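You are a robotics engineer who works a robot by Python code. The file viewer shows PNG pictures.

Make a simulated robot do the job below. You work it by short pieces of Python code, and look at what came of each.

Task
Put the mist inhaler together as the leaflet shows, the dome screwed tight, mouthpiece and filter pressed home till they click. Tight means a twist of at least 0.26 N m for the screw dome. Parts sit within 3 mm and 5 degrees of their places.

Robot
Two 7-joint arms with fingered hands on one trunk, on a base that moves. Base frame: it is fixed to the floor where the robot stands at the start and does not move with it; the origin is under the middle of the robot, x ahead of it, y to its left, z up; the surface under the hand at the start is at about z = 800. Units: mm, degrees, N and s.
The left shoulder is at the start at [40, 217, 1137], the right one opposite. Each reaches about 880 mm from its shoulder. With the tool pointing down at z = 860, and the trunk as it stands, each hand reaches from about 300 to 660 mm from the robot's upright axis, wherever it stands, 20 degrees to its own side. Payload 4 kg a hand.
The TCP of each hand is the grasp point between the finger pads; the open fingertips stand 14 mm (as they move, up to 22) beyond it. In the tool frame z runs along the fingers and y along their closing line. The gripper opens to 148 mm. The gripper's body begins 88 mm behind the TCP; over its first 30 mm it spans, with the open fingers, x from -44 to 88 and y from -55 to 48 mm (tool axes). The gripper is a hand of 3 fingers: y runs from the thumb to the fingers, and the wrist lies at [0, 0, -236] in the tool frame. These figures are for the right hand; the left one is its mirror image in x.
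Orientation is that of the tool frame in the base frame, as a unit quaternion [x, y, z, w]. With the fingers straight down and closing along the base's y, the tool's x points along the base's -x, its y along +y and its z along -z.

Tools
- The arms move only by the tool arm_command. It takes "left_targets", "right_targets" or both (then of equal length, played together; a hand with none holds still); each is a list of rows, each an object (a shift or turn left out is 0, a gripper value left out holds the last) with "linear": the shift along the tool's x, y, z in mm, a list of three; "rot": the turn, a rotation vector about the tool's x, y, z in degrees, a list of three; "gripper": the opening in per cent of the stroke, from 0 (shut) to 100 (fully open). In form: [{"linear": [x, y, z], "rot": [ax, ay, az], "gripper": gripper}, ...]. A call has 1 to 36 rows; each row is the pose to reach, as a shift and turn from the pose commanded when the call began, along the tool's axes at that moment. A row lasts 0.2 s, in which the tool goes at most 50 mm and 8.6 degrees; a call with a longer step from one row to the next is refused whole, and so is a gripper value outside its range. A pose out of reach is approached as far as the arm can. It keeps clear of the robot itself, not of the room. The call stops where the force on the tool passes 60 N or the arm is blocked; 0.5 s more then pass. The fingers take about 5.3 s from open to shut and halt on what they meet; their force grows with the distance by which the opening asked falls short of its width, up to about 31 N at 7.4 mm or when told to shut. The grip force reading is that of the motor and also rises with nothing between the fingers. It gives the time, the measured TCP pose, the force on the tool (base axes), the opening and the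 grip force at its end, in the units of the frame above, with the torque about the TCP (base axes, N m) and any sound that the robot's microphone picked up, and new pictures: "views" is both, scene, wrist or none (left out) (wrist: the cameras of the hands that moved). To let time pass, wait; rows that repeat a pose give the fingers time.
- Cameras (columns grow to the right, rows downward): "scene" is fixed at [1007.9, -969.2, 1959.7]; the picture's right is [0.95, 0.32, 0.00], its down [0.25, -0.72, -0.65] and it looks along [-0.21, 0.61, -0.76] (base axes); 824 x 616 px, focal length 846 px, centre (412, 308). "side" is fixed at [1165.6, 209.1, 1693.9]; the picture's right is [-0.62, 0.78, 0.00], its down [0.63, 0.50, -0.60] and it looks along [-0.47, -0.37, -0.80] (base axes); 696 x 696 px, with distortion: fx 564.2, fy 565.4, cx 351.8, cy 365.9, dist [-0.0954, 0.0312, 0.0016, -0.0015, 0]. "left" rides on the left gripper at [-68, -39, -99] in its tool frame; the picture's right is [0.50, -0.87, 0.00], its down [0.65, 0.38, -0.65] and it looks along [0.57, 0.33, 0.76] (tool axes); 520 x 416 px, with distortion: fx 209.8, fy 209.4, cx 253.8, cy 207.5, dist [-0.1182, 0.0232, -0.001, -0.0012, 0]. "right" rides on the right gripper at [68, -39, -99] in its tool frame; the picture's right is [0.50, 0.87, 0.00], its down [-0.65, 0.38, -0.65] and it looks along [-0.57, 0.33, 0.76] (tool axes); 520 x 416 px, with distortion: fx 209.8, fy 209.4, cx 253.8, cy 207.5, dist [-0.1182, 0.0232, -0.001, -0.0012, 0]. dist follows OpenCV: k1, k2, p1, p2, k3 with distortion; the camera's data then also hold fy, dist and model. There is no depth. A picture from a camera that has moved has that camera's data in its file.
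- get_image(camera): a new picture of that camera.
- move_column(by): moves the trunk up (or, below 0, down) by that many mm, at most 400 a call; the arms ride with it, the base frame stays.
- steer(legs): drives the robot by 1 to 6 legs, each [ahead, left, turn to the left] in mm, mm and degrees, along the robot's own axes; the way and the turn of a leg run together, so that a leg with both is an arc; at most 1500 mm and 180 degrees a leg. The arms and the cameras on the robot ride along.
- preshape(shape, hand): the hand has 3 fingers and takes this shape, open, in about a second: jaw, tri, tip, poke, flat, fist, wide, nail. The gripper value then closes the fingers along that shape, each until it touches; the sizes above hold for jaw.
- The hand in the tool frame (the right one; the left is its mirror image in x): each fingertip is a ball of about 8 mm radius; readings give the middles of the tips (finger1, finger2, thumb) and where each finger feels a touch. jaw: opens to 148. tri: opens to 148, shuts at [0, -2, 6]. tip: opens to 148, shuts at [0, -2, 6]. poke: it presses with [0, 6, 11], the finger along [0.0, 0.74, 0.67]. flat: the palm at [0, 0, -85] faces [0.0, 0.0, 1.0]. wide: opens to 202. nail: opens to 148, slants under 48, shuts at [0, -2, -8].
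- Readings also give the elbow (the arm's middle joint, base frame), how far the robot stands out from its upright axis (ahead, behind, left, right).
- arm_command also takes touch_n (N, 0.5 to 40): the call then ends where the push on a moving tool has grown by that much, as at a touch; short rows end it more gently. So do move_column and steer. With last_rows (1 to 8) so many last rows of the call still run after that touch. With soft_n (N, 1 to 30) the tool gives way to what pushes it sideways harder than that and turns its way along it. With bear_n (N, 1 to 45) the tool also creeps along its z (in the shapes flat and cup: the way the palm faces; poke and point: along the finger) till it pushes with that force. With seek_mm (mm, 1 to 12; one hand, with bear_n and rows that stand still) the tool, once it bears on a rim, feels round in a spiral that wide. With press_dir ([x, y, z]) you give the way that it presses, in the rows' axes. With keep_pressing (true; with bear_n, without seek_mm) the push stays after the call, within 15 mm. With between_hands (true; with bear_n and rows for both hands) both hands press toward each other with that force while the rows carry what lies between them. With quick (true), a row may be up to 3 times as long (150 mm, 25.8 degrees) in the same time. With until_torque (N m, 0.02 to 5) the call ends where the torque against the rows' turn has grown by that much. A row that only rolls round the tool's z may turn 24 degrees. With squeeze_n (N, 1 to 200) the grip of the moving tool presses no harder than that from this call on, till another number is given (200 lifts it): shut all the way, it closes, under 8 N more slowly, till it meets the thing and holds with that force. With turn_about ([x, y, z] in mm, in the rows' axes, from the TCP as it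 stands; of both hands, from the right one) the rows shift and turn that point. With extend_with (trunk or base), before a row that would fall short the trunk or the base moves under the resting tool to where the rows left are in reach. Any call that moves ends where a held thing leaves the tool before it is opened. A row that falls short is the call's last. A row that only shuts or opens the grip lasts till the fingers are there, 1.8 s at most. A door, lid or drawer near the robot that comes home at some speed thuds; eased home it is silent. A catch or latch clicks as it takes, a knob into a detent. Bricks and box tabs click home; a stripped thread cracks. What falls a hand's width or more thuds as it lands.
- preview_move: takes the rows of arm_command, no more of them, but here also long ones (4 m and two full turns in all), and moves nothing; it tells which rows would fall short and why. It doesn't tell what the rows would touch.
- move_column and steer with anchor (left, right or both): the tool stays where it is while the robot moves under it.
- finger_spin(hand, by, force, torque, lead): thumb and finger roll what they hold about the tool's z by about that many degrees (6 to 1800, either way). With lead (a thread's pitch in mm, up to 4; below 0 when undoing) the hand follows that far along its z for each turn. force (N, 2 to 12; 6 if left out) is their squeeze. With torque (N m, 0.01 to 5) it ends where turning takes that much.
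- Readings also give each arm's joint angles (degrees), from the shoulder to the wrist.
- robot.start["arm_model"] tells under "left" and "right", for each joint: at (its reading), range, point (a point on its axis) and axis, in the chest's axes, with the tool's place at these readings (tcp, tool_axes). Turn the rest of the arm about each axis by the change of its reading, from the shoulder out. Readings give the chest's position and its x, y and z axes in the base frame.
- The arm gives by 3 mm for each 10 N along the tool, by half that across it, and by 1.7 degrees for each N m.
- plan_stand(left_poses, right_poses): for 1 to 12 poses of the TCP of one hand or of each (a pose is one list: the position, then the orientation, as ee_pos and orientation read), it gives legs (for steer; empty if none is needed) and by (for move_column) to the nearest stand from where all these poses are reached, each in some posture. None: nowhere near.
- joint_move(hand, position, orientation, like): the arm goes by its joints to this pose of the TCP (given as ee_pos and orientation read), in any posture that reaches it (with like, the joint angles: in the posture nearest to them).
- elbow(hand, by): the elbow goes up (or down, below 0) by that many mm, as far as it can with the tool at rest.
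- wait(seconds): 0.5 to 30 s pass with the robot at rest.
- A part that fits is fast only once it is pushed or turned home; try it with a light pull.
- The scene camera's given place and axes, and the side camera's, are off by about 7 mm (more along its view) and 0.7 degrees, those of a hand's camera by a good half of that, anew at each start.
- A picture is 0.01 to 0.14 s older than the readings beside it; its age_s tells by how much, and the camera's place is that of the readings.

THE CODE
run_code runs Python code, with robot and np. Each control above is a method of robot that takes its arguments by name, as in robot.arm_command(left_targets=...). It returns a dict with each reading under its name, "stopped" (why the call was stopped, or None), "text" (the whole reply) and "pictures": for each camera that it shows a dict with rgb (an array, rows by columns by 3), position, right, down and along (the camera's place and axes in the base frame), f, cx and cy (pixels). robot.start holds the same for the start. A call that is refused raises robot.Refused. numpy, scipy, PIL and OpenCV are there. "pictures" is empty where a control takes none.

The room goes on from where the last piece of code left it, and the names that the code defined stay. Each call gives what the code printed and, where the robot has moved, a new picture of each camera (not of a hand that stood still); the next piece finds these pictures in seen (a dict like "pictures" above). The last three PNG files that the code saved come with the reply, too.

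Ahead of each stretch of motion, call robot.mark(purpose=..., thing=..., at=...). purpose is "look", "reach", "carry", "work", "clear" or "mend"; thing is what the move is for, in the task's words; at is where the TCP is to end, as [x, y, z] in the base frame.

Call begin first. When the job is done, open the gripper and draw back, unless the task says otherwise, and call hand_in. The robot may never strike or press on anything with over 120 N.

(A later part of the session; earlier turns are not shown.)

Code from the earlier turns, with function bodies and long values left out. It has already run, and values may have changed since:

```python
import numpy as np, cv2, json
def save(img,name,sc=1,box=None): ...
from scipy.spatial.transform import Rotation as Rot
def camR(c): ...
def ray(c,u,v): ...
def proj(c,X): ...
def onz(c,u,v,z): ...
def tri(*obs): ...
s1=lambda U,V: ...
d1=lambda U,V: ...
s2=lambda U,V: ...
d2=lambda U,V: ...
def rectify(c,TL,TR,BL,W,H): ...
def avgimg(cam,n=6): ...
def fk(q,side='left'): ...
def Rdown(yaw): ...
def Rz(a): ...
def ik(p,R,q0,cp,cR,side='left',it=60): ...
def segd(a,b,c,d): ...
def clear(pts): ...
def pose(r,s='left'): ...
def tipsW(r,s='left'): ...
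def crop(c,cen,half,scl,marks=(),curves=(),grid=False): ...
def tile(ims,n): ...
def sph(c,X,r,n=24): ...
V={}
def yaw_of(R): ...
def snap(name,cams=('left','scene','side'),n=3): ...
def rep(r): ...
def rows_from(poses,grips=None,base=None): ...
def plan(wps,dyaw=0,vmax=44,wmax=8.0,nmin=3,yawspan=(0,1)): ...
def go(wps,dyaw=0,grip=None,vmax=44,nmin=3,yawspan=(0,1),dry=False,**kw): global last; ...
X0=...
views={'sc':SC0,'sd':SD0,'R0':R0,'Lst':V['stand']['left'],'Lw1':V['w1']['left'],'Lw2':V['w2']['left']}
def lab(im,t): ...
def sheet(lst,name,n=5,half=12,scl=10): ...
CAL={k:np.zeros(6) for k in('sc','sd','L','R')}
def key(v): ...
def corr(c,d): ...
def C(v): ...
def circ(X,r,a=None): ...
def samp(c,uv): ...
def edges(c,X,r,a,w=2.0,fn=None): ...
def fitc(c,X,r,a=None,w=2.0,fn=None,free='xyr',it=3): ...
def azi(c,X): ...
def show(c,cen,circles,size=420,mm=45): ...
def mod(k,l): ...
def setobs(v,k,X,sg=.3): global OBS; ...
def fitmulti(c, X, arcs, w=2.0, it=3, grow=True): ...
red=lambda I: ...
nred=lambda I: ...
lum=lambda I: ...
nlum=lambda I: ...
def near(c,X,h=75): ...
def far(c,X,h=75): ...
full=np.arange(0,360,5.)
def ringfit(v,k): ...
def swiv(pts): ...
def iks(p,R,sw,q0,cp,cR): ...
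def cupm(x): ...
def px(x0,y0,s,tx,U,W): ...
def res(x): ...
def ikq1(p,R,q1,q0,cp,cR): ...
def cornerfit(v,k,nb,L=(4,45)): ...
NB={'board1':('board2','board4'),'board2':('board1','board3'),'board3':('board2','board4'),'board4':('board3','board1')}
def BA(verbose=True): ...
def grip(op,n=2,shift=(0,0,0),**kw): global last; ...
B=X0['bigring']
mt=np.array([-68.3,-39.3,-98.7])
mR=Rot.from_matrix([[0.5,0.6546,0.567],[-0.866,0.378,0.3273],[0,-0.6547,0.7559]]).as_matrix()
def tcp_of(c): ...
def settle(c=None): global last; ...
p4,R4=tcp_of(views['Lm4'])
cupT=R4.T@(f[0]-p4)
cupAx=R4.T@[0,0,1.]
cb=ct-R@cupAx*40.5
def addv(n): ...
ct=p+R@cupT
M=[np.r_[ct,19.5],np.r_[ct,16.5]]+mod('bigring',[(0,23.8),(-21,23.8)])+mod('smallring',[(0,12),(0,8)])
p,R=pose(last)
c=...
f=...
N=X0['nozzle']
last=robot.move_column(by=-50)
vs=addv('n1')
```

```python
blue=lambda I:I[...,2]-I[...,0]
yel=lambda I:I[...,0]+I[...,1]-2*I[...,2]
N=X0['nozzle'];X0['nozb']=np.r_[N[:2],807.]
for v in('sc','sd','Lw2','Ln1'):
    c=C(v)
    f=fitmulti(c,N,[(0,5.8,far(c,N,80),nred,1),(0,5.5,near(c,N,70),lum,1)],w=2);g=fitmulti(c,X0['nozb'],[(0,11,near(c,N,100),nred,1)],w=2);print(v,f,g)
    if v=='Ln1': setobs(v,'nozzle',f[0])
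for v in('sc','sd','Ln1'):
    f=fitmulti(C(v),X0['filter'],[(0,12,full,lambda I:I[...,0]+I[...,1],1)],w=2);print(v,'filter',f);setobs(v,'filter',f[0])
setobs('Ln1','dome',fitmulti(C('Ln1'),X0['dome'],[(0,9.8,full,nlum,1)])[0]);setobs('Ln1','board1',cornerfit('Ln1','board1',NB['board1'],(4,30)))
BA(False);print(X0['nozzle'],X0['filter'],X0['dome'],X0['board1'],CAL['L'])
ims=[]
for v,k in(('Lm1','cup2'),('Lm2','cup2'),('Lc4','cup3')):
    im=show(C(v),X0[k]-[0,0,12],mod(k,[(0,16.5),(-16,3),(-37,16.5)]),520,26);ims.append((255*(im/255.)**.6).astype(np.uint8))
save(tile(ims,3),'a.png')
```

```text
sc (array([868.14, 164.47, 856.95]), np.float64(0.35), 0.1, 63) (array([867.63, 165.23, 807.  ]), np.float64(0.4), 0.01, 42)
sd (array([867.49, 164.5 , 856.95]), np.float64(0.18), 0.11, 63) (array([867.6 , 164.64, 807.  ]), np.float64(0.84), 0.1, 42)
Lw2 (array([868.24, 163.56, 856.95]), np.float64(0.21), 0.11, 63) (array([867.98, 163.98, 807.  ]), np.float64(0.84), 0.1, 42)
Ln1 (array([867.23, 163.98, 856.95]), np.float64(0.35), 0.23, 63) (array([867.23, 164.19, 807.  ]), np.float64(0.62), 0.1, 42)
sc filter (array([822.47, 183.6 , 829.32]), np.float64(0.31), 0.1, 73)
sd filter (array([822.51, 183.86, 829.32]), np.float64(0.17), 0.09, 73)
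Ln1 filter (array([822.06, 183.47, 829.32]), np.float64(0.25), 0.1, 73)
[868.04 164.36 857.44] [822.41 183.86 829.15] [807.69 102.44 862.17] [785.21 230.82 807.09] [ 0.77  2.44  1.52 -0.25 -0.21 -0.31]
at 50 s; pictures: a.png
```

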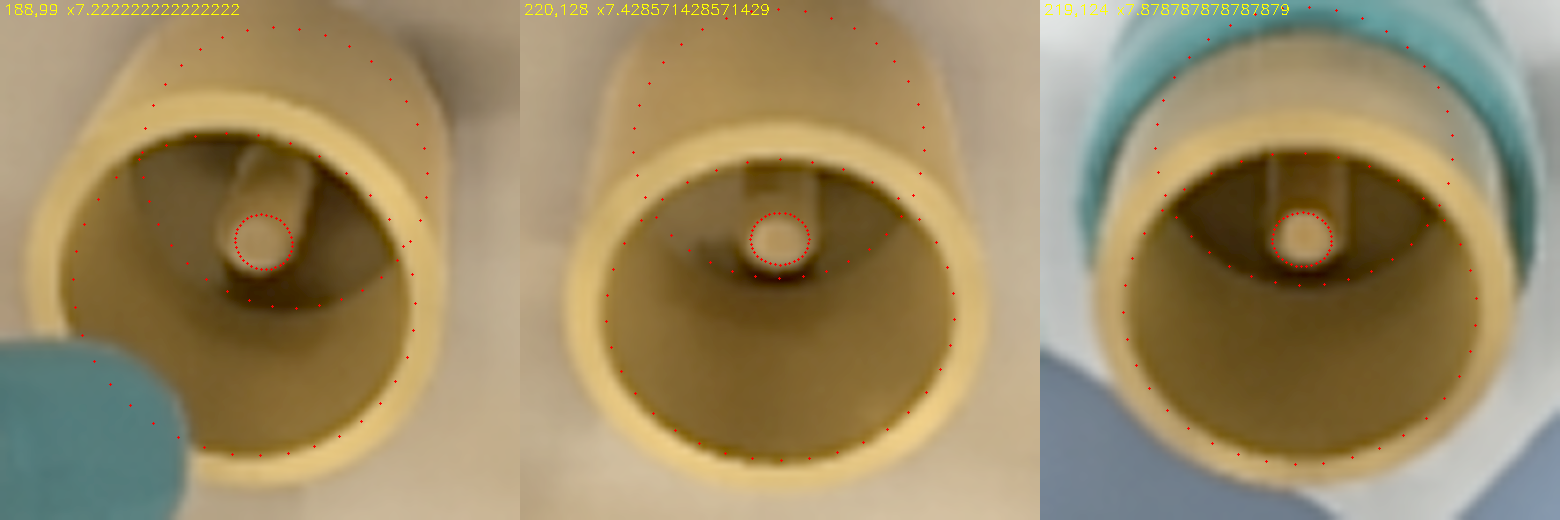

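```python
N=X0['nozzle'];tg=np.array([867.9,163.9,858.2])
go([tg+[0,0,18],tg],vmax=5,grip=26)
vs=addv('n2')
def nozfit(v,T,Bo,w=3):
    c=C(v)
    f=fitmulti(c,T,[(0,6.0,far(c,T,100),blue,1)],w=w);g=fitmulti(c,Bo,[(0,11.6,near(c,Bo,100),blue,1)],w=w);return f,g
f,g=nozfit('Ln2',N,X0['nozb']);p,R=pose(last);print(f,g,R.T@(f[0]-p),R.T@(g[0]-p))
d=(f[0]+g[0])/2-(p+R@[0.5,0.5,0])
if np.linalg.norm(d[:2])<3:
    grip(0,n=3,shift=[d[0],d[1],0],squeeze_n=6)
    vs=addv('n3')
    f,g=nozfit('Ln3',N,X0['nozb']);p,R=pose(last);print(f,g,R.T@(f[0]-p),R.T@(g[0]-p))
save(tile([show(C(v),N-[0,0,20],mod('nozzle',[(0,6),(-50,11.5)]),520,40) for v in vs],3),'a.png')
```

```text
t 53.2 stop None p [867.1 163.5 856.7] yaw 29.8 z-axis [-0.02 -0.36] F [0.9, -0.2, 0.4] T [-0.01, 0.03, 0.02] open 25.7 gf 0.1
   q [85.5, 107.6, -128.8, 63.4, -82.1, 61.9, -54.5] elbow [649.0, 230.1, 1250.5] tips [[-18.1, 9.7, 5.2], [18.6, 10.8, 5.3], [-0.5, -20.7, 6.2]] chest [104.2, 37.3, 1261.9]
   forearm clr 139 ["left joints allow a turn about the tool's z of: [110.0, -230.0]"]
settled [867.73 163.19 856.86] [-0.04 -0.28] 29.7
(array([868.03, 164.08, 857.44]), np.float64(0.28), 0.07, 42) (array([866.95, 164.16, 807.  ]), np.float64(0.46), 0.1, 42) [-0.7   0.62 -0.59] [ 0.04  1.43 49.85]
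t 54.7 stop None p [869.  162.2 856.6] yaw 29.8 z-axis [-0.02 -0.36] F [-0.2, -1.2, -0.5] T [0.01, 0.0, 0.01] open 10.9 gf 6.2
   q [85.5, 107.6, -128.9, 63.2, -82.0, 62.0, -54.8] elbow [649.0, 230.1, 1250.5] tips [[-12.3, 6.8, 4.9], [10.9, 6.9, 4.6], [-0.6, -11.6, 4.7]] chest [104.3, 37.3, 1261.9]
   forearm clr 140 ['left_mean force: [-0.23, 0.05, -0.09]', 'left_touch: [[-8.1, 5.1, 4.4], [5.3, 3.7, 5.6], [0.2, -5.6, 5.1]]', 'right_mean force: [0.2, 0.18, -0.14]', "left joints allow a turn about the tool's z of: [110.0, -230.0]"]
settled [868.22 163.9  856.4 ] [ 0.07 -0.35] 29.8
(array([867.48, 165.16, 857.44]), np.float64(0.26), 0.1, 42) (array([866.04, 164.59, 807.  ]), np.float64(0.56), 0.1, 42) [ 0.02  1.46 -1.05] [ 1.45  1.98 49.4 ]
at 55 s; pictures: scene, left, side, a.png
```

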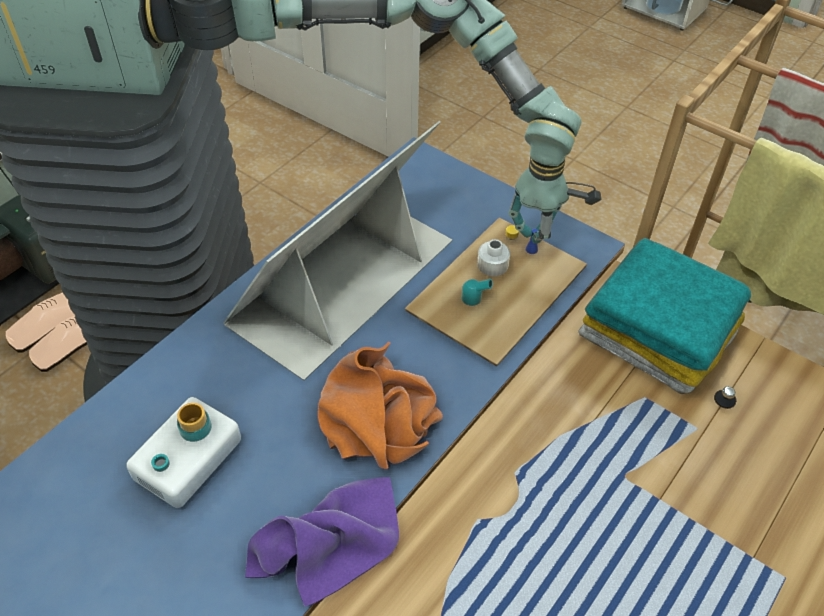

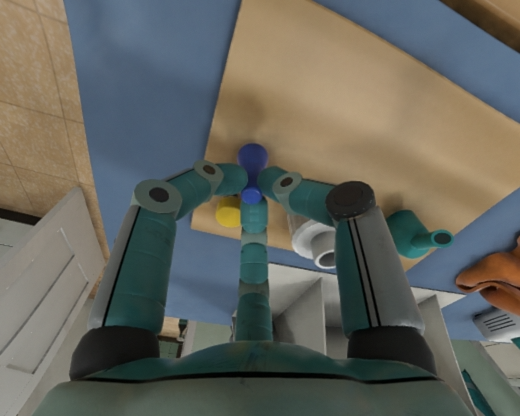

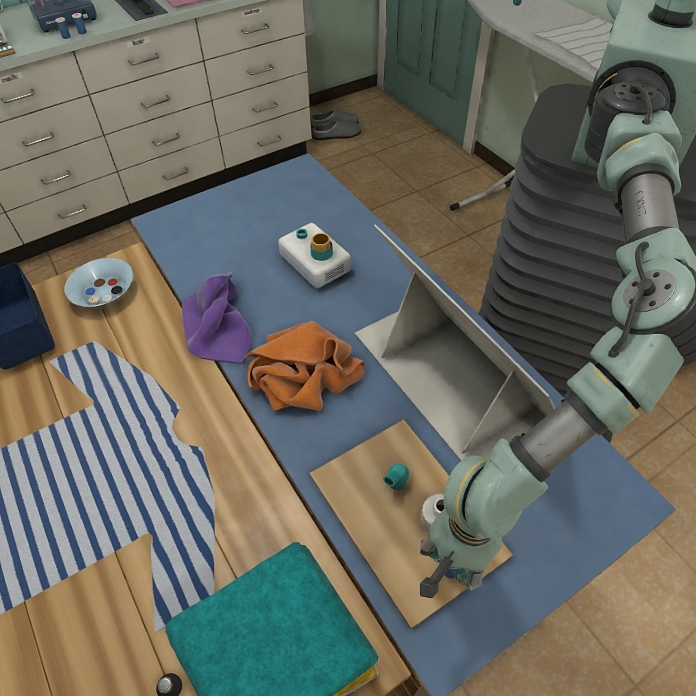

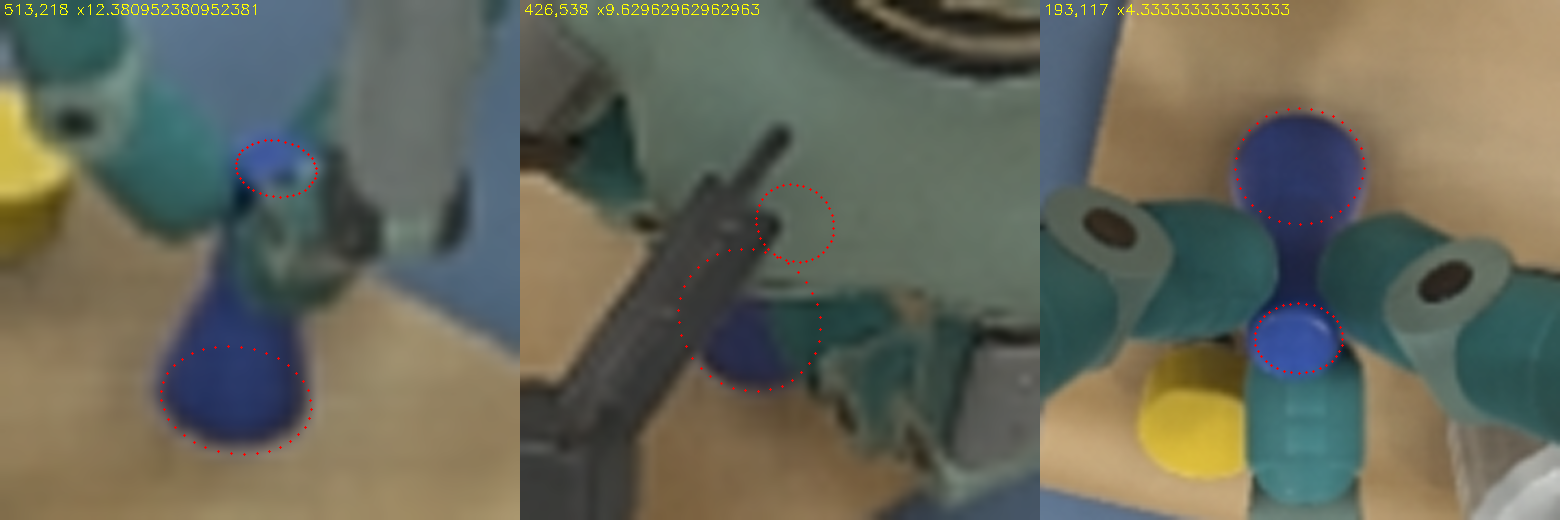

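```python
nzT=R.T@(f[0]-p);nzB=R.T@(g[0]-p);K=X0['cup3']
robot.mark(purpose='carry',thing='nozzle',at=[K[0],K[1],909])
last=robot.move_column(by=50);rep(last)
c=avgimg('left',1);p,R=settle(c);views['Ltmp']=c
f,g=nozfit('Ltmp',p+R@nzT,p+R@nzB);print(f,g,R.T@(f[0]-p),R.T@(g[0]-p))
if g[2]<0.3:
    off=Rdown(-38)@nzB
    go([[866,110,940],[825,-110,975],[685,-318,980],[570,-402,975],[K[0]-off[0],K[1]-off[1],958]],dyaw=-67.8,vmax=36)
    vs=addv('n4');p,R=pose(last)
    M=[np.r_[p+R@nzT,6],np.r_[p+R@nzB,11.6]]+mod('cup3',[(0,19.7),(0,16.5)])
    save(tile([show(C(v),K+[0,0,25],M,620,50) for v in vs],3),'a.png')
    for v in vs: print(v,*nozfit(v,p+R@nzT,p+R@nzB))
    print(K)
```

```text
t 56.0 stop None p [867.3 165.  906.2] yaw 29.8 z-axis [-0.02 -0.36] F [-0.5, -0.4, 0.8] T [-0.02, -0.01, 0.01] open 11.0 gf 6.0
   q [86.1, 107.7, -129.3, 63.1, -82.2, 62.0, -54.8] elbow [641.5, 226.0, 1303.3] tips [[-12.3, 6.8, 4.9], [10.9, 6.9, 4.6], [-0.6, -11.6, 4.7]] chest [103.0, 36.8, 1312.0]
   forearm clr 176 ['left_touch: [[-7.5, 5.4, 4.7], [6.1, 3.5, 5.8], [-0.8, -4.8, 4.8]]']
(array([866.61, 164.7 , 907.69]), np.float64(0.2), 0.1, 42) (array([865.24, 164.13, 857.25]), np.float64(0.54), 0.09, 42) [ 0.19  1.54 -1.05] [ 1.49  1.96 49.4 ]
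t 62.3 stop None p [ 481.3 -426.1  955.2] yaw -37.8 z-axis [-0.03  0.25] F [0.7, -0.2, 0.2] T [0.04, 0.0, -0.02] open 10.4 gf 5.8
   q [81.5, 39.9, -98.0, 85.8, -122.6, 90.9, -32.2] elbow [602.6, -179.8, 1265.2] tips [[-10.2, 7.3, 4.2], [11.1, 6.1, 5.9], [-0.6, -11.6, 4.7]] chest [102.2, 32.1, 1311.5]
   forearm clr 174 ['left_touch: [[-6.2, 4.5, 5.3], [5.7, 3.9, 6.1], [0.1, -4.9, 6.4]]', "left joints allow a turn about the tool's z of: [140.0, -230.0]"]
settled [ 480.85 -425.2   954.01] [0.06 0.19] -37.9
sc_n4 (array([ 481.88, -425.17,  955.06]), np.float64(0.81), 0.19, 42) (array([ 480.93, -423.18,  904.62]), np.float64(0.92), 0.09, 42)
sd_n4 (array([ 480.2 , -426.6 ,  955.06]), np.float64(-2.13), 0.15, 42) (array([ 480.27, -426.  ,  904.62]), np.float64(-0.15), 0.08, 42)
Ln4 (array([ 481.2 , -424.08,  955.06]), np.float64(-0.01), 0.16, 42) (array([ 481.56, -422.7 ,  904.62]), np.float64(0.89), 0.09, 42)
[ 479.97 -423.58  896.17]
at 62 s; pictures: scene, right, left, side, a.png
```

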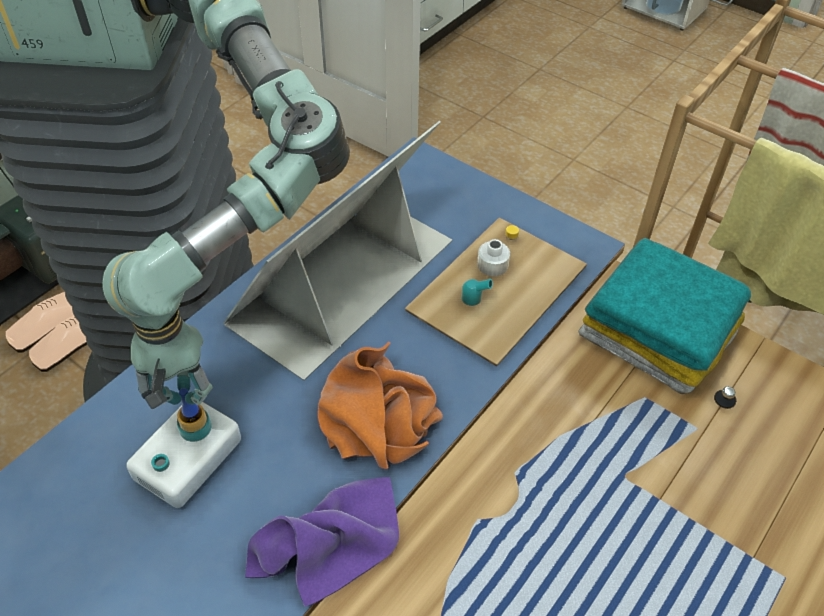

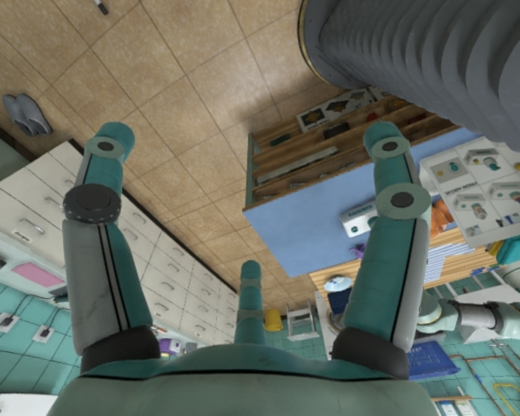

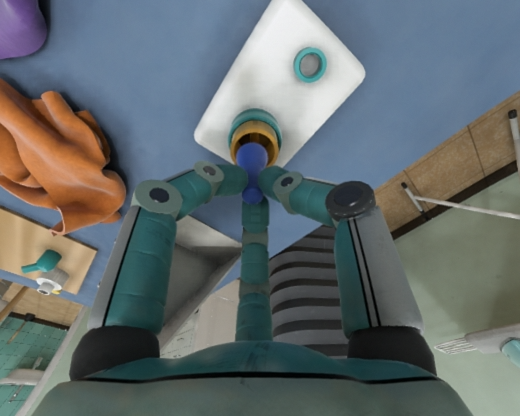

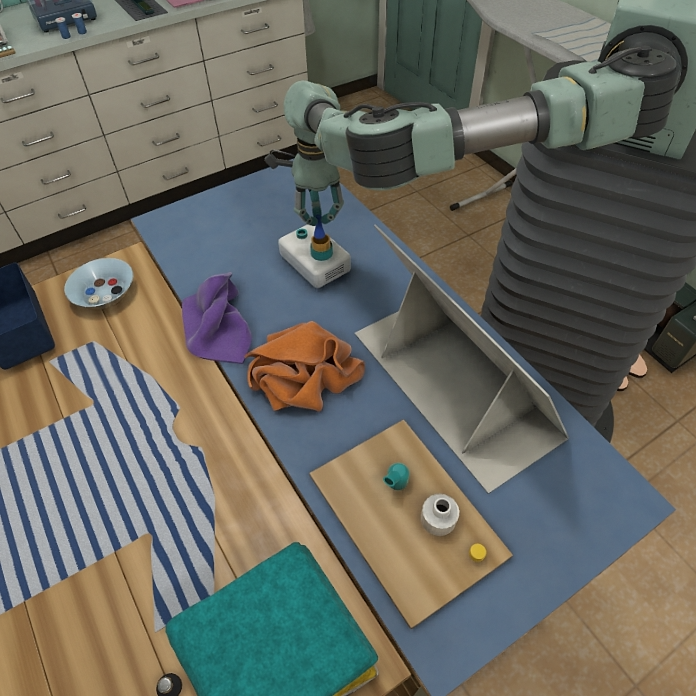

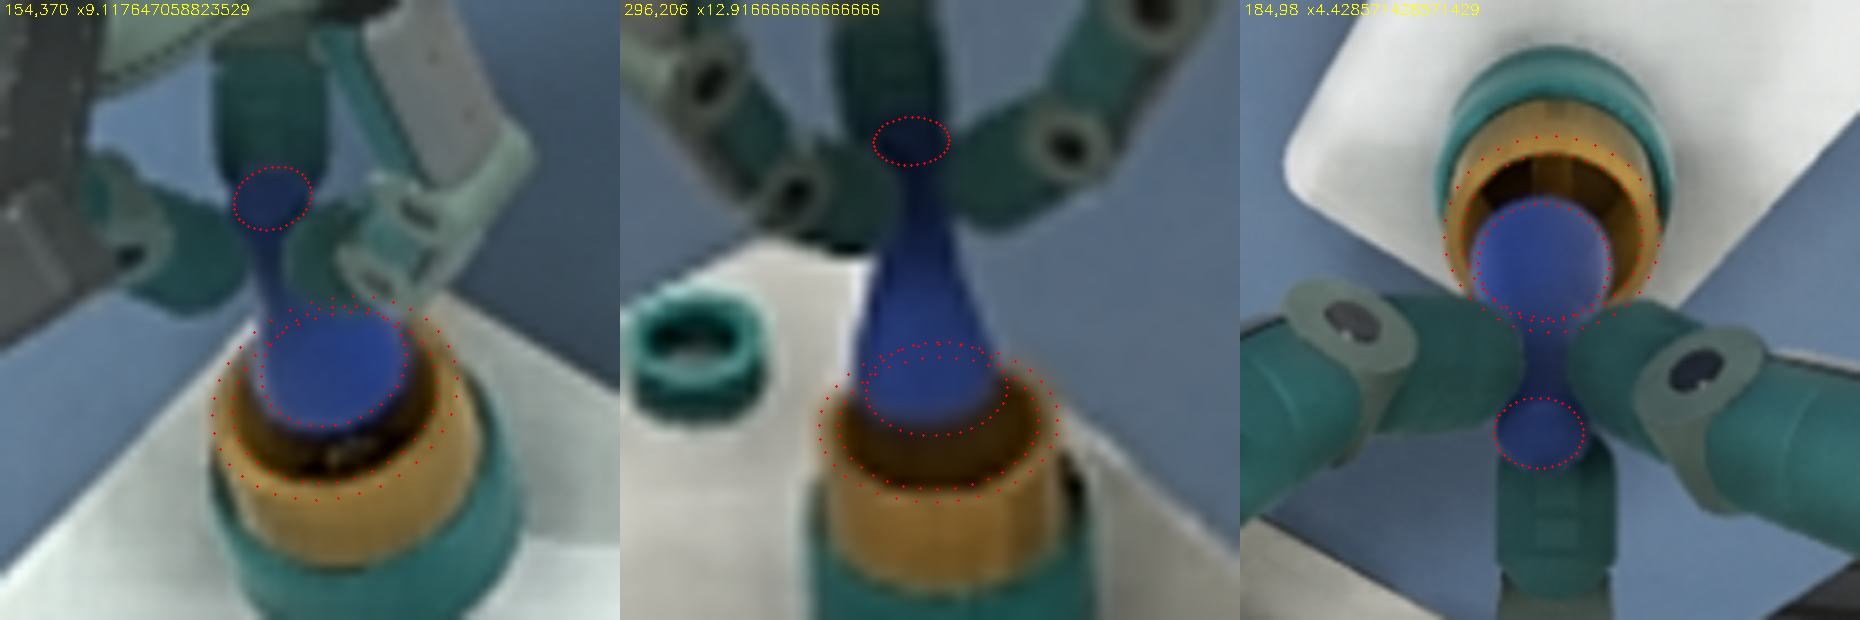

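```python
p,R=pose(last)
go([p+[-1.8,0.1,-7],p+[-1.8,0.1,-19]],vmax=5)
vs=addv('n5');p,R=pose(last)
M=[np.r_[p+R@nzT,6],np.r_[p+R@nzB,11.6]]+mod('cup3',[(0,19.7),(0,16.5)])
save(tile([show(C(v),K+[0,0,15],M,620,40) for v in vs],3),'a.png')
print(p+R@nzB,K)
```

```text
t 64.1 stop None p [ 478.9 -426.1  937.3] yaw -37.8 z-axis [-0.03  0.25] F [0.7, 0.1, 0.4] T [0.0, -0.04, -0.02] open 10.2 gf 6.2
   q [79.5, 39.2, -98.0, 84.8, -123.2, 89.1, -31.4] elbow [596.0, -180.3, 1251.7] tips [[-12.1, 6.2, 4.7], [11.1, 6.1, 5.9], [-0.6, -11.6, 4.7]] chest [102.2, 32.1, 1311.5]
   forearm clr 159 ['left_touch: [[-6.9, 4.2, 5.8], [5.0, 3.9, 5.8], [-0.2, -6.6, 6.2]]', "left joints allow a turn about the tool's z of: [140.0, -230.0]"]
settled [ 479.27 -426.24  936.34] [-0.01  0.19] -37.8
[ 479.33 -423.62  886.96] [ 479.97 -423.58  896.17]
at 64 s; pictures: scene, left, side, a.png
```

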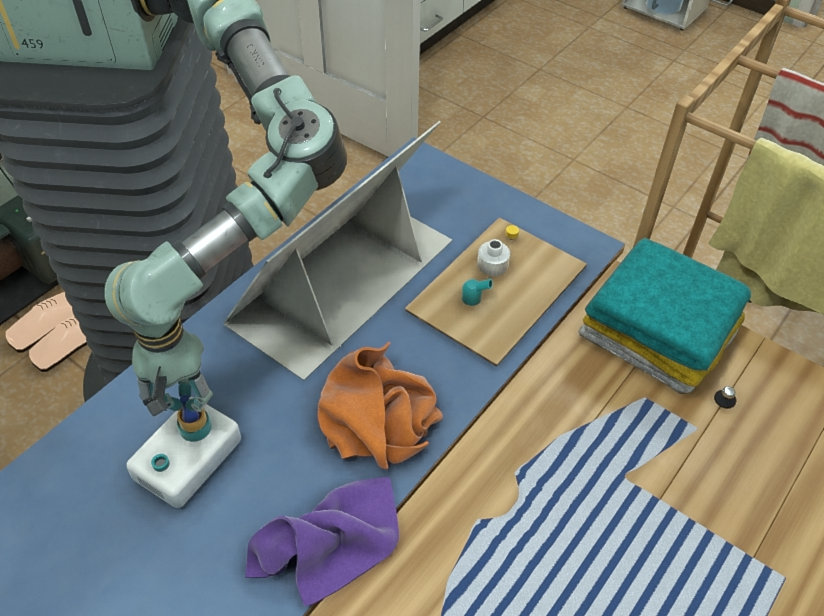

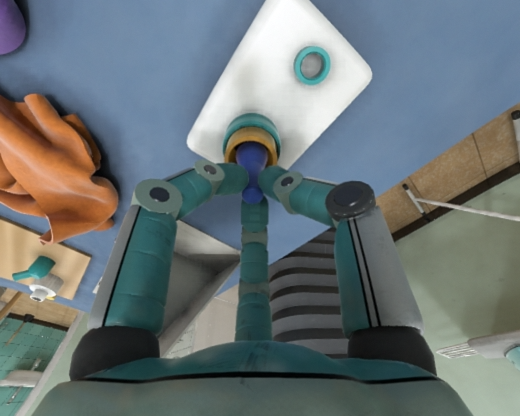

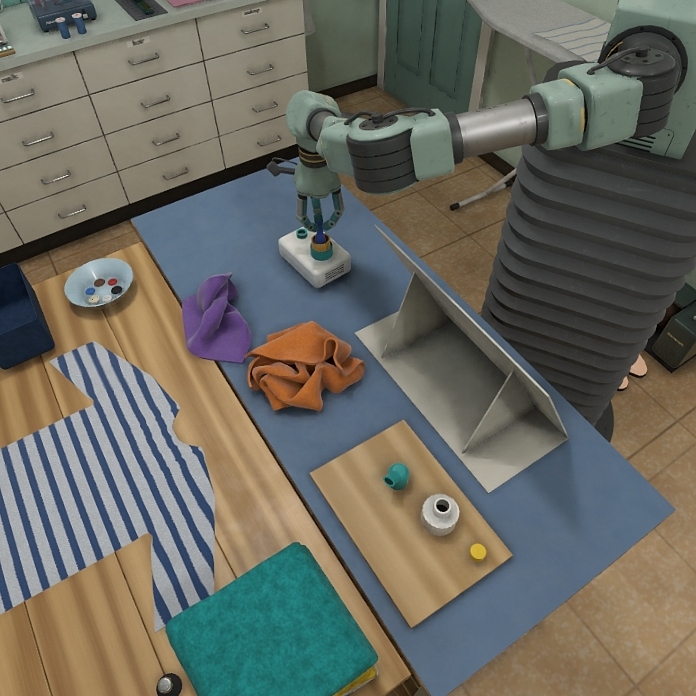

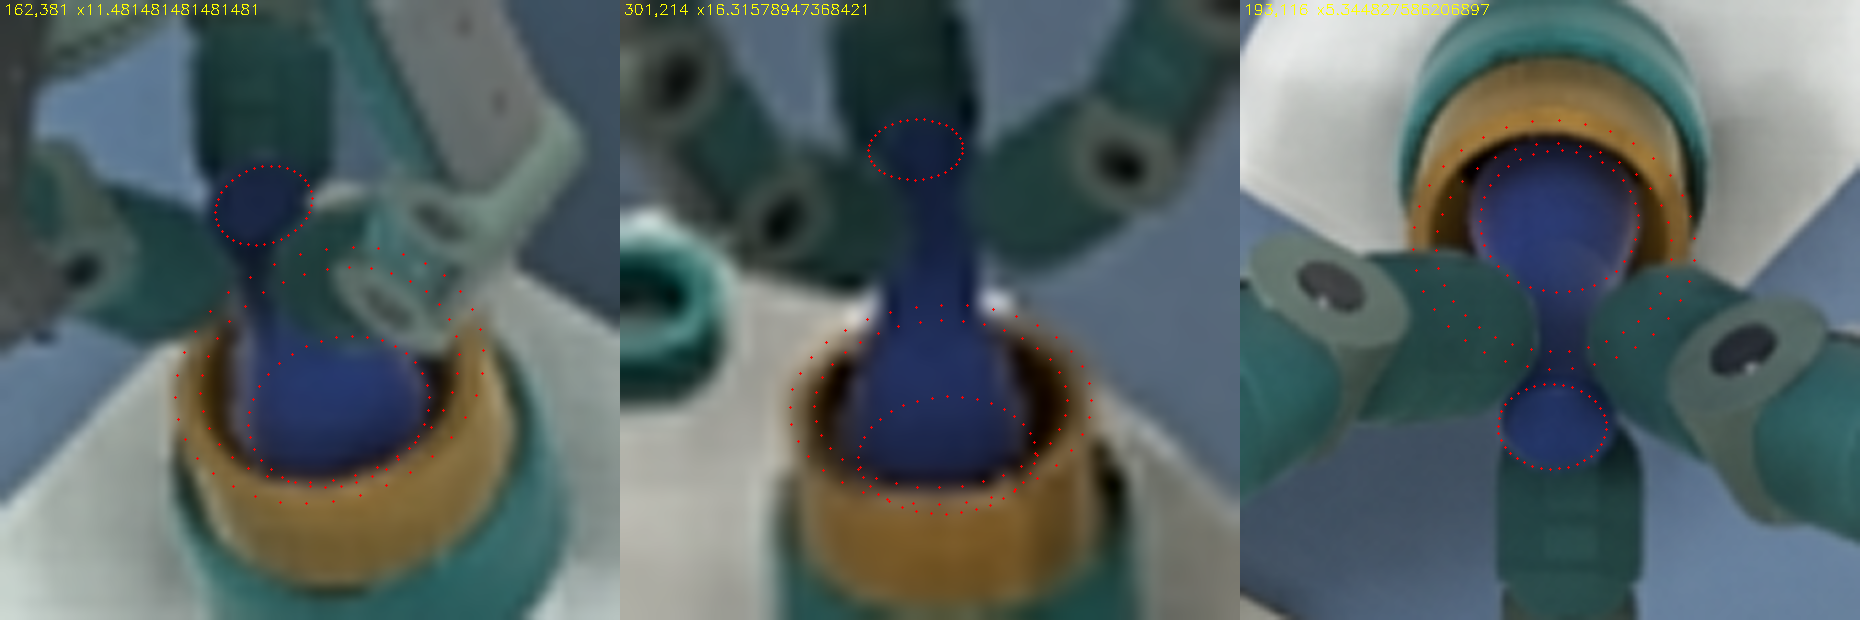

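```python
p,R=pose(last)
go([p+[-.6,1.3,-4],p+[-.6,1.3,-10],p+[-.6,1.3,-29]],vmax=2.5,touch_n=2)
vs=addv('n6');p,R=pose(last)
M=[np.r_[p+R@nzT,6]]+mod('cup3',[(0,19.7),(0,16.5)])
ims=[show(C(v),K+[0,0,5],M,620,40) for v in vs]
gam=lambda im:(255*(im/255.)**.65).astype(np.uint8)
save(gam(tile(ims,3)),'a.png')
print(p+R@nzB,K)
```

```text
t 67.3 stop None p [ 478.1 -423.9  909.2] yaw -37.8 z-axis [-0.03  0.25] F [0.2, 0.1, 0.3] T [0.01, -0.01, 0.0] open 10.1 gf 5.7
   q [76.5, 38.3, -98.0, 82.7, -123.9, 86.2, -31.0] elbow [591.9, -181.3, 1237.0] tips [[-12.1, 6.2, 4.7], [11.1, 6.1, 5.9], [-0.6, -11.6, 4.7]] chest [102.2, 32.1, 1311.5]
   forearm clr 140 ['left_touch: [[-5.1, 3.8, 5.2], [4.9, 3.8, 5.6], [-0.3, -5.4, 5.7]]', "left joints allow a turn about the tool's z of: [150.0, -230.0]"]
settled [ 477.05 -424.07  910.24] [-0.01  0.26] -37.9
[ 477.11 -421.39  860.86] [ 479.97 -423.58  896.17]
at 67 s; pictures: scene, left, side, a.png
```

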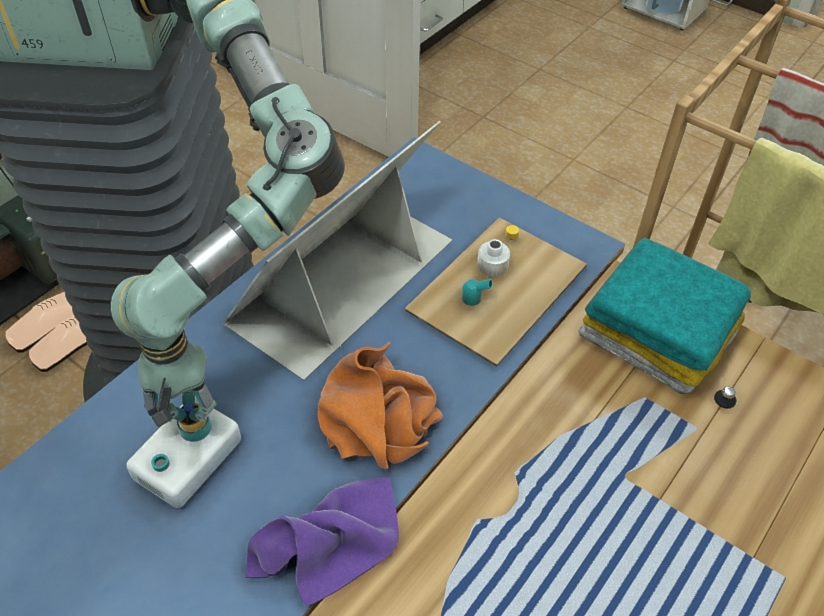

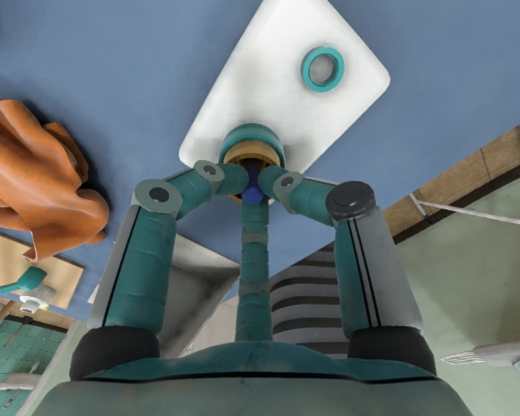

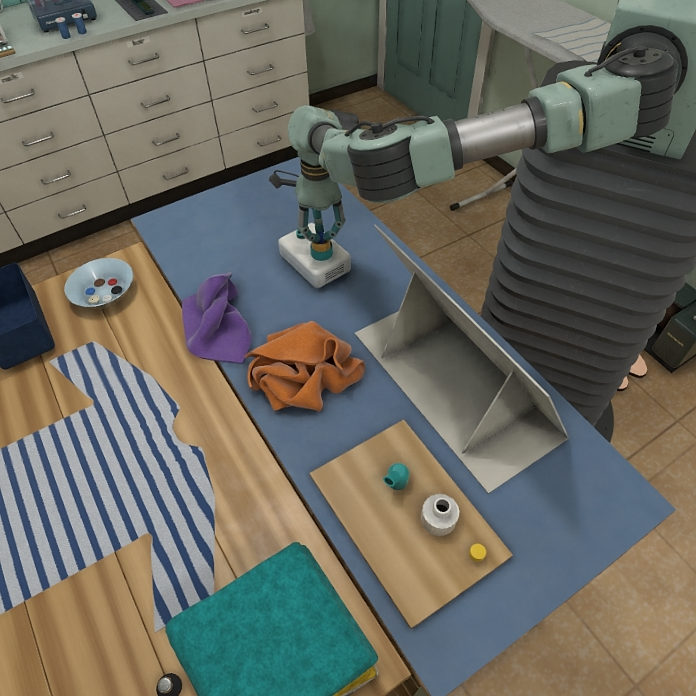

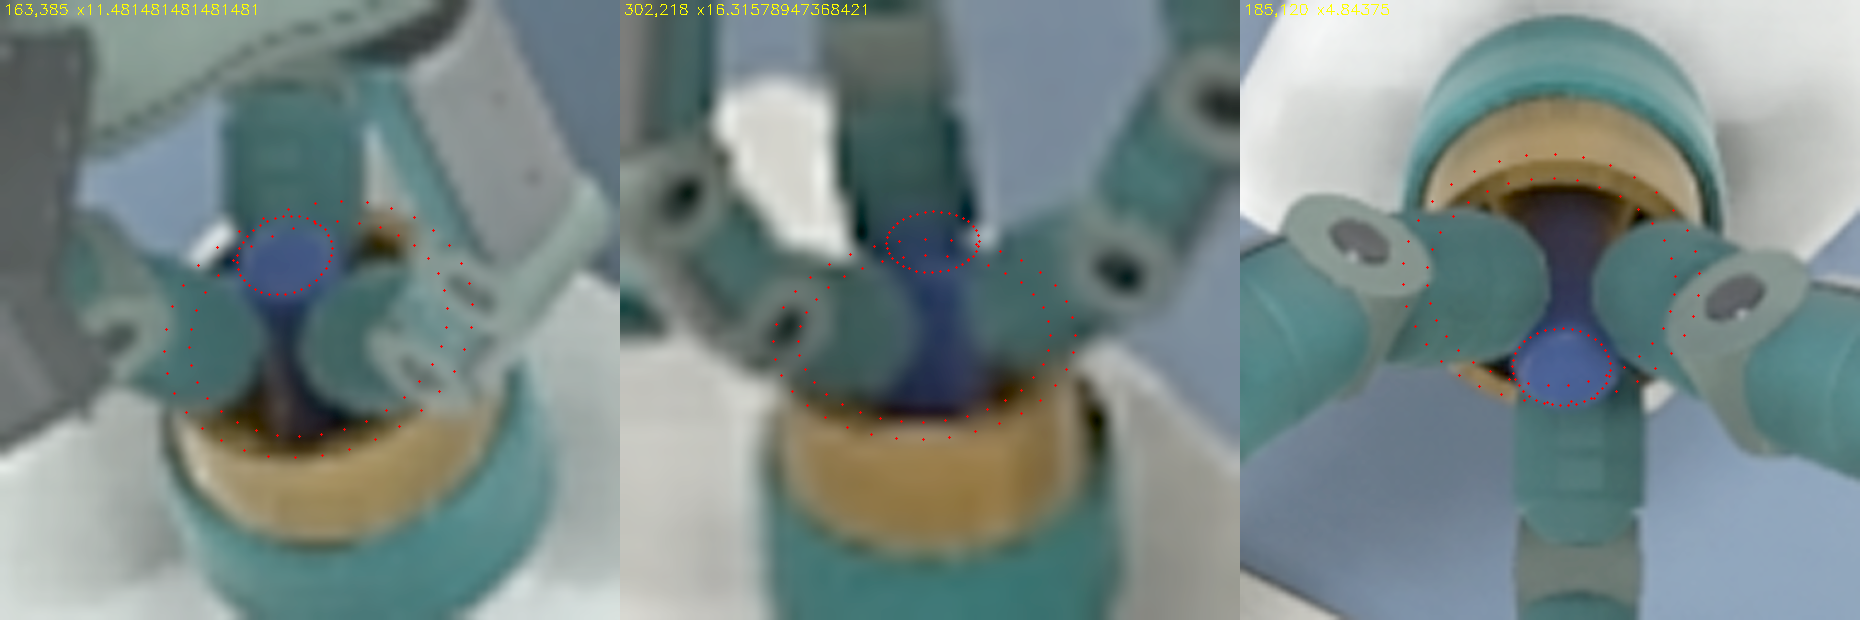

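```python
p,R=pose(last)
robot.mark(purpose='clear',thing='nozzle',at=[p[0],p[1],950])
grip(26,n=1)
go([p+[0,0,38]],vmax=18,grip=45)
vs=addv('n7')
f=fitmulti(C('Ln7'),K,[(0,16.5,near(C('Ln7'),K,130),nred,1)],w=3);print('cup',f)
T=np.r_[f[0][:2],909.8]
for v in vs: print(v,fitmulti(C(v),T,[(0,6.0,far(C(v),T,100),blue,1)],w=3))
save(gam(tile([show(C(v),K+[0,0,0],[np.r_[T,6],np.r_[f[0],16.5]],620,35) for v in vs],3)),'a.png')
```

```text
t 68.9 stop None p [ 477.9 -424.   909.5] yaw -37.8 z-axis [-0.03  0.25] F [0.5, -0.6, 1.8] T [0.02, -0.02, 0.0] open 27.8 gf 0.2
   q [76.5, 38.3, -98.0, 82.7, -123.9, 86.2, -30.9] elbow [591.9, -181.3, 1237.0] tips [[-17.7, 10.0, 4.6], [18.9, 11.5, 5.4], [0.2, -20.3, 5.6]] chest [102.1, 32.2, 1311.5]
   forearm clr 140 ['left_mean force: [0.09, -0.13, 0.78]', 'left_touch: [[-16.6, 8.7, 15.0], -, -]', 'right_mean force: [-0.25, -0.07, 0.1]', "left joints allow a turn about the tool's z of: [150.0, -230.0]"]
t 70.1 stop None p [ 476.7 -425.3  945.2] yaw -37.9 z-axis [-0.33 -0.25] F [-0.2, 0.1, -0.1] T [0.03, 0.03, 0.0] open 45.1 gf 0.1
   q [80.3, 39.9, -97.8, 86.3, -123.1, 89.4, -30.9] elbow [600.1, -180.7, 1257.4] tips [[-26.1, 15.9, 6.0], [25.6, 15.1, 5.8], [0.2, -30.0, 6.4]] chest [102.1, 32.1, 1311.5]
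   forearm clr 165 ["left joints allow a turn about the tool's z of: [140.0, -230.0]"]
settled [ 476.16 -424.71  944.88] [-0.31 -0.38] -37.9
cup (array([ 479.12, -423.45,  896.17]), np.float64(0.05), 0.05, 54)
sc_n7 (array([ 479.33, -424.55,  909.8 ]), np.float64(0.41), 0.11, 42)
sd_n7 (array([ 482.53, -420.04,  909.8 ]), np.float64(-0.04), 0.14, 42)
Ln7 (array([ 478.76, -424.02,  909.8 ]), np.float64(0.26), 0.1, 42)
at 70 s; pictures: scene, left, side, a.png
```

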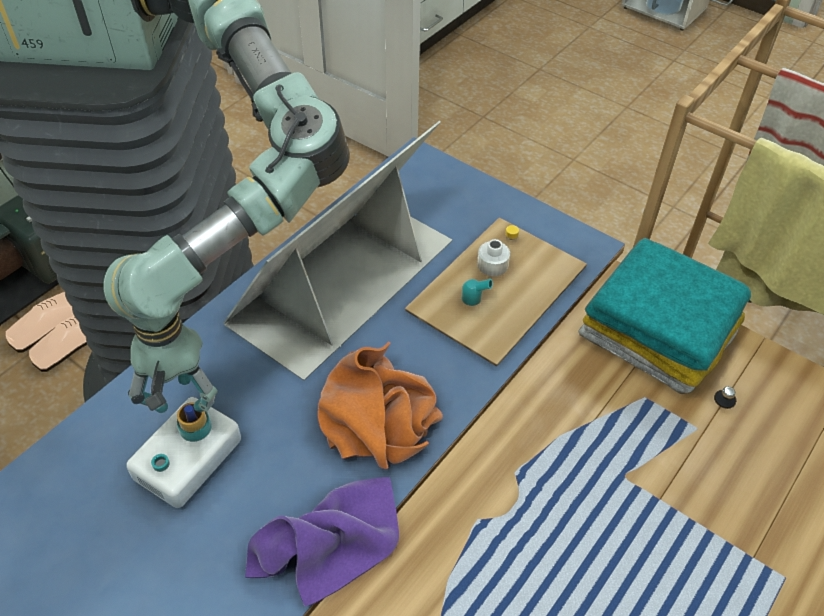

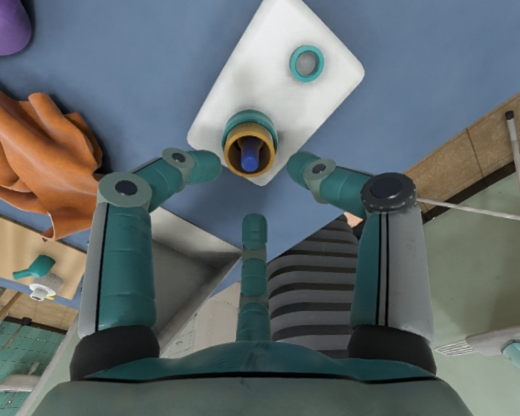

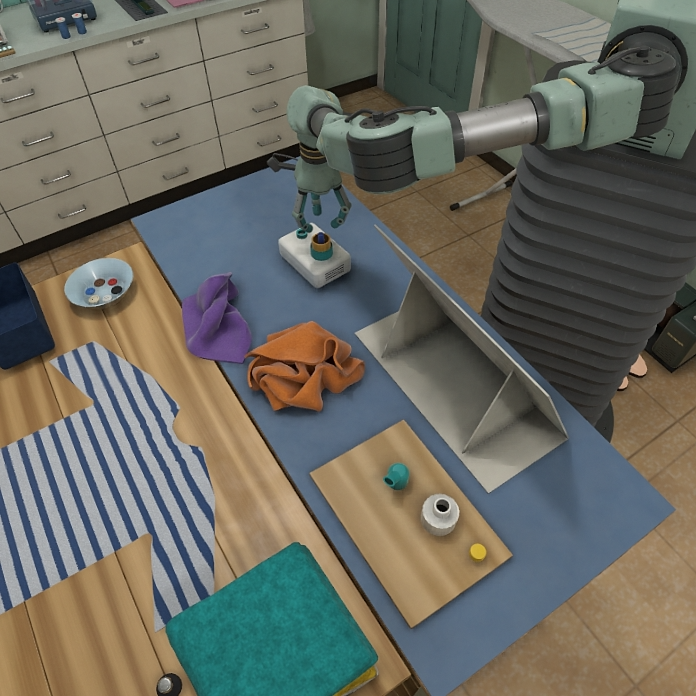

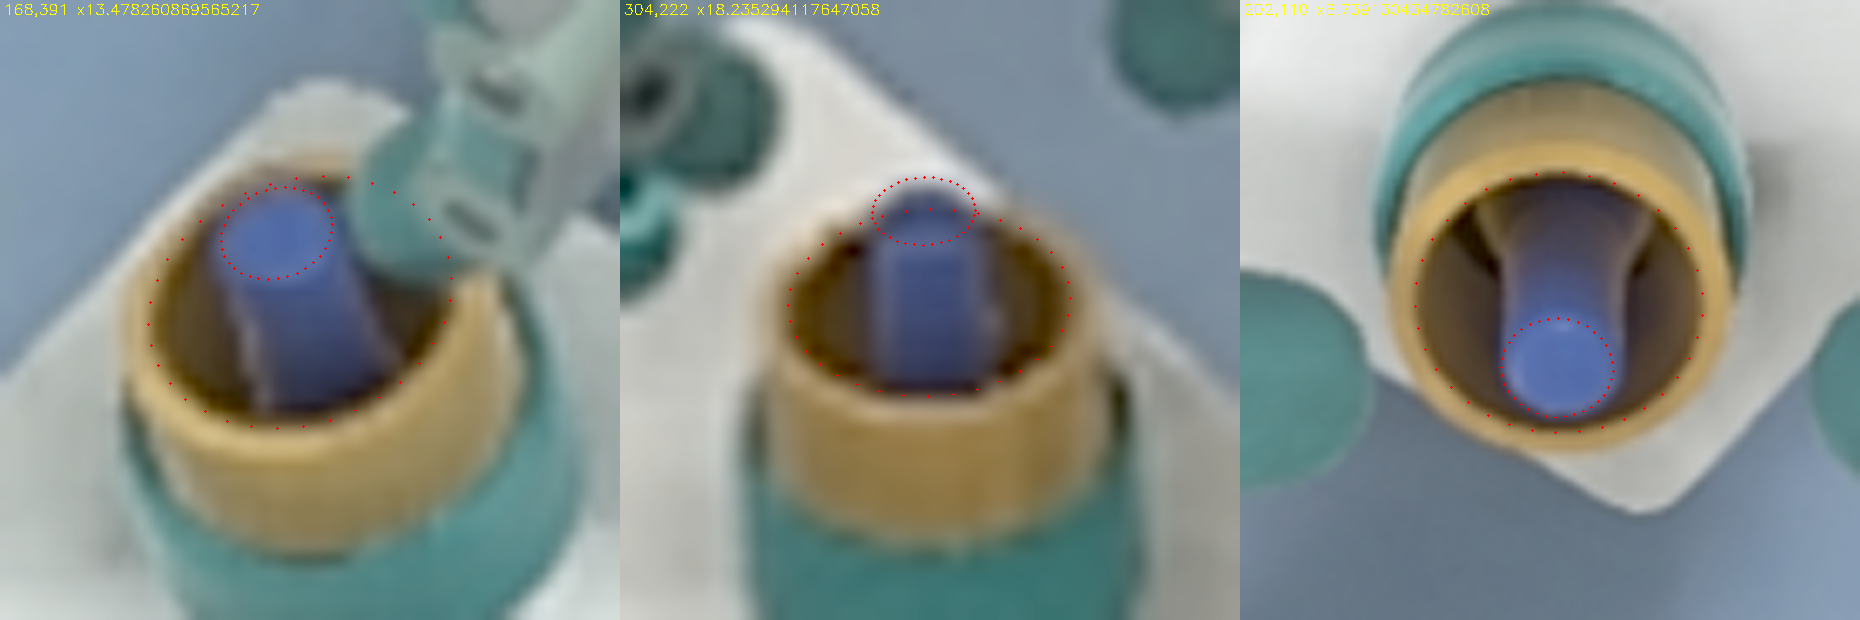

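```python
D=X0['dome']
robot.mark(purpose='reach',thing='screw dome',at=[D[0],D[1],835])
go([[570,-405,962],[700,-315,972],[820,-100,965],[D[0]+2,D[1],922]],dyaw=128,grip=76,vmax=40)
last=robot.move_column(by=-40);rep(last)
vs=addv('d1')
DM=[(0,13),(0,9.8),(-20,28.5),(-55,28.5)]
save(tile([show(C(v),D-[0,0,25],mod('dome',DM),520,55) for v in vs],3),'a.png')
f=fitmulti(C('Ld1'),D,[(0,9.8,full,nlum,1)],w=3);print(f,D)
```

```text
t 75.6 stop None p [811.5 103.9 925.6] yaw 90.0 z-axis [ 0. -0.] F [-0.5, -0.1, 0.1] T [-0.02, -0.05, 0.0] open 75.9 gf 0.0
   q [72.1, 111.1, -113.4, 86.4, -94.5, 59.0, 29.7] elbow [632.9, 242.7, 1333.8] tips [[-40.1, 23.3, 5.8], [39.4, 23.5, 6.4], [0.1, -45.6, 6.1]] chest [104.3, 36.8, 1314.1]
   forearm clr 166 ["left joints allow a turn about the tool's z of: [200.0, -140.0]"]
t 76.8 stop None p [809.9 105.6 885.5] yaw 90.0 z-axis [ 0. -0.] F [0.3, -0.2, -0.1] T [0.01, 0.01, 0.01] open 75.9 gf 0.0
   q [71.3, 111.2, -112.7, 86.9, -94.4, 58.9, 29.9] elbow [634.1, 244.0, 1293.9] tips [[-40.1, 23.3, 5.8], [39.4, 23.5, 6.4], [0.1, -45.6, 6.1]] chest [102.6, 36.0, 1271.7]
   forearm clr 135 []
settled [810.86 105.34 885.11] [ 0.09 -0.15] 90.0
(array([808.69, 102.78, 862.17]), np.float64(0.43), 0.09, 73) [807.69 102.44 862.17]
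at 77 s; pictures: scene, right, left, side, a.png
```

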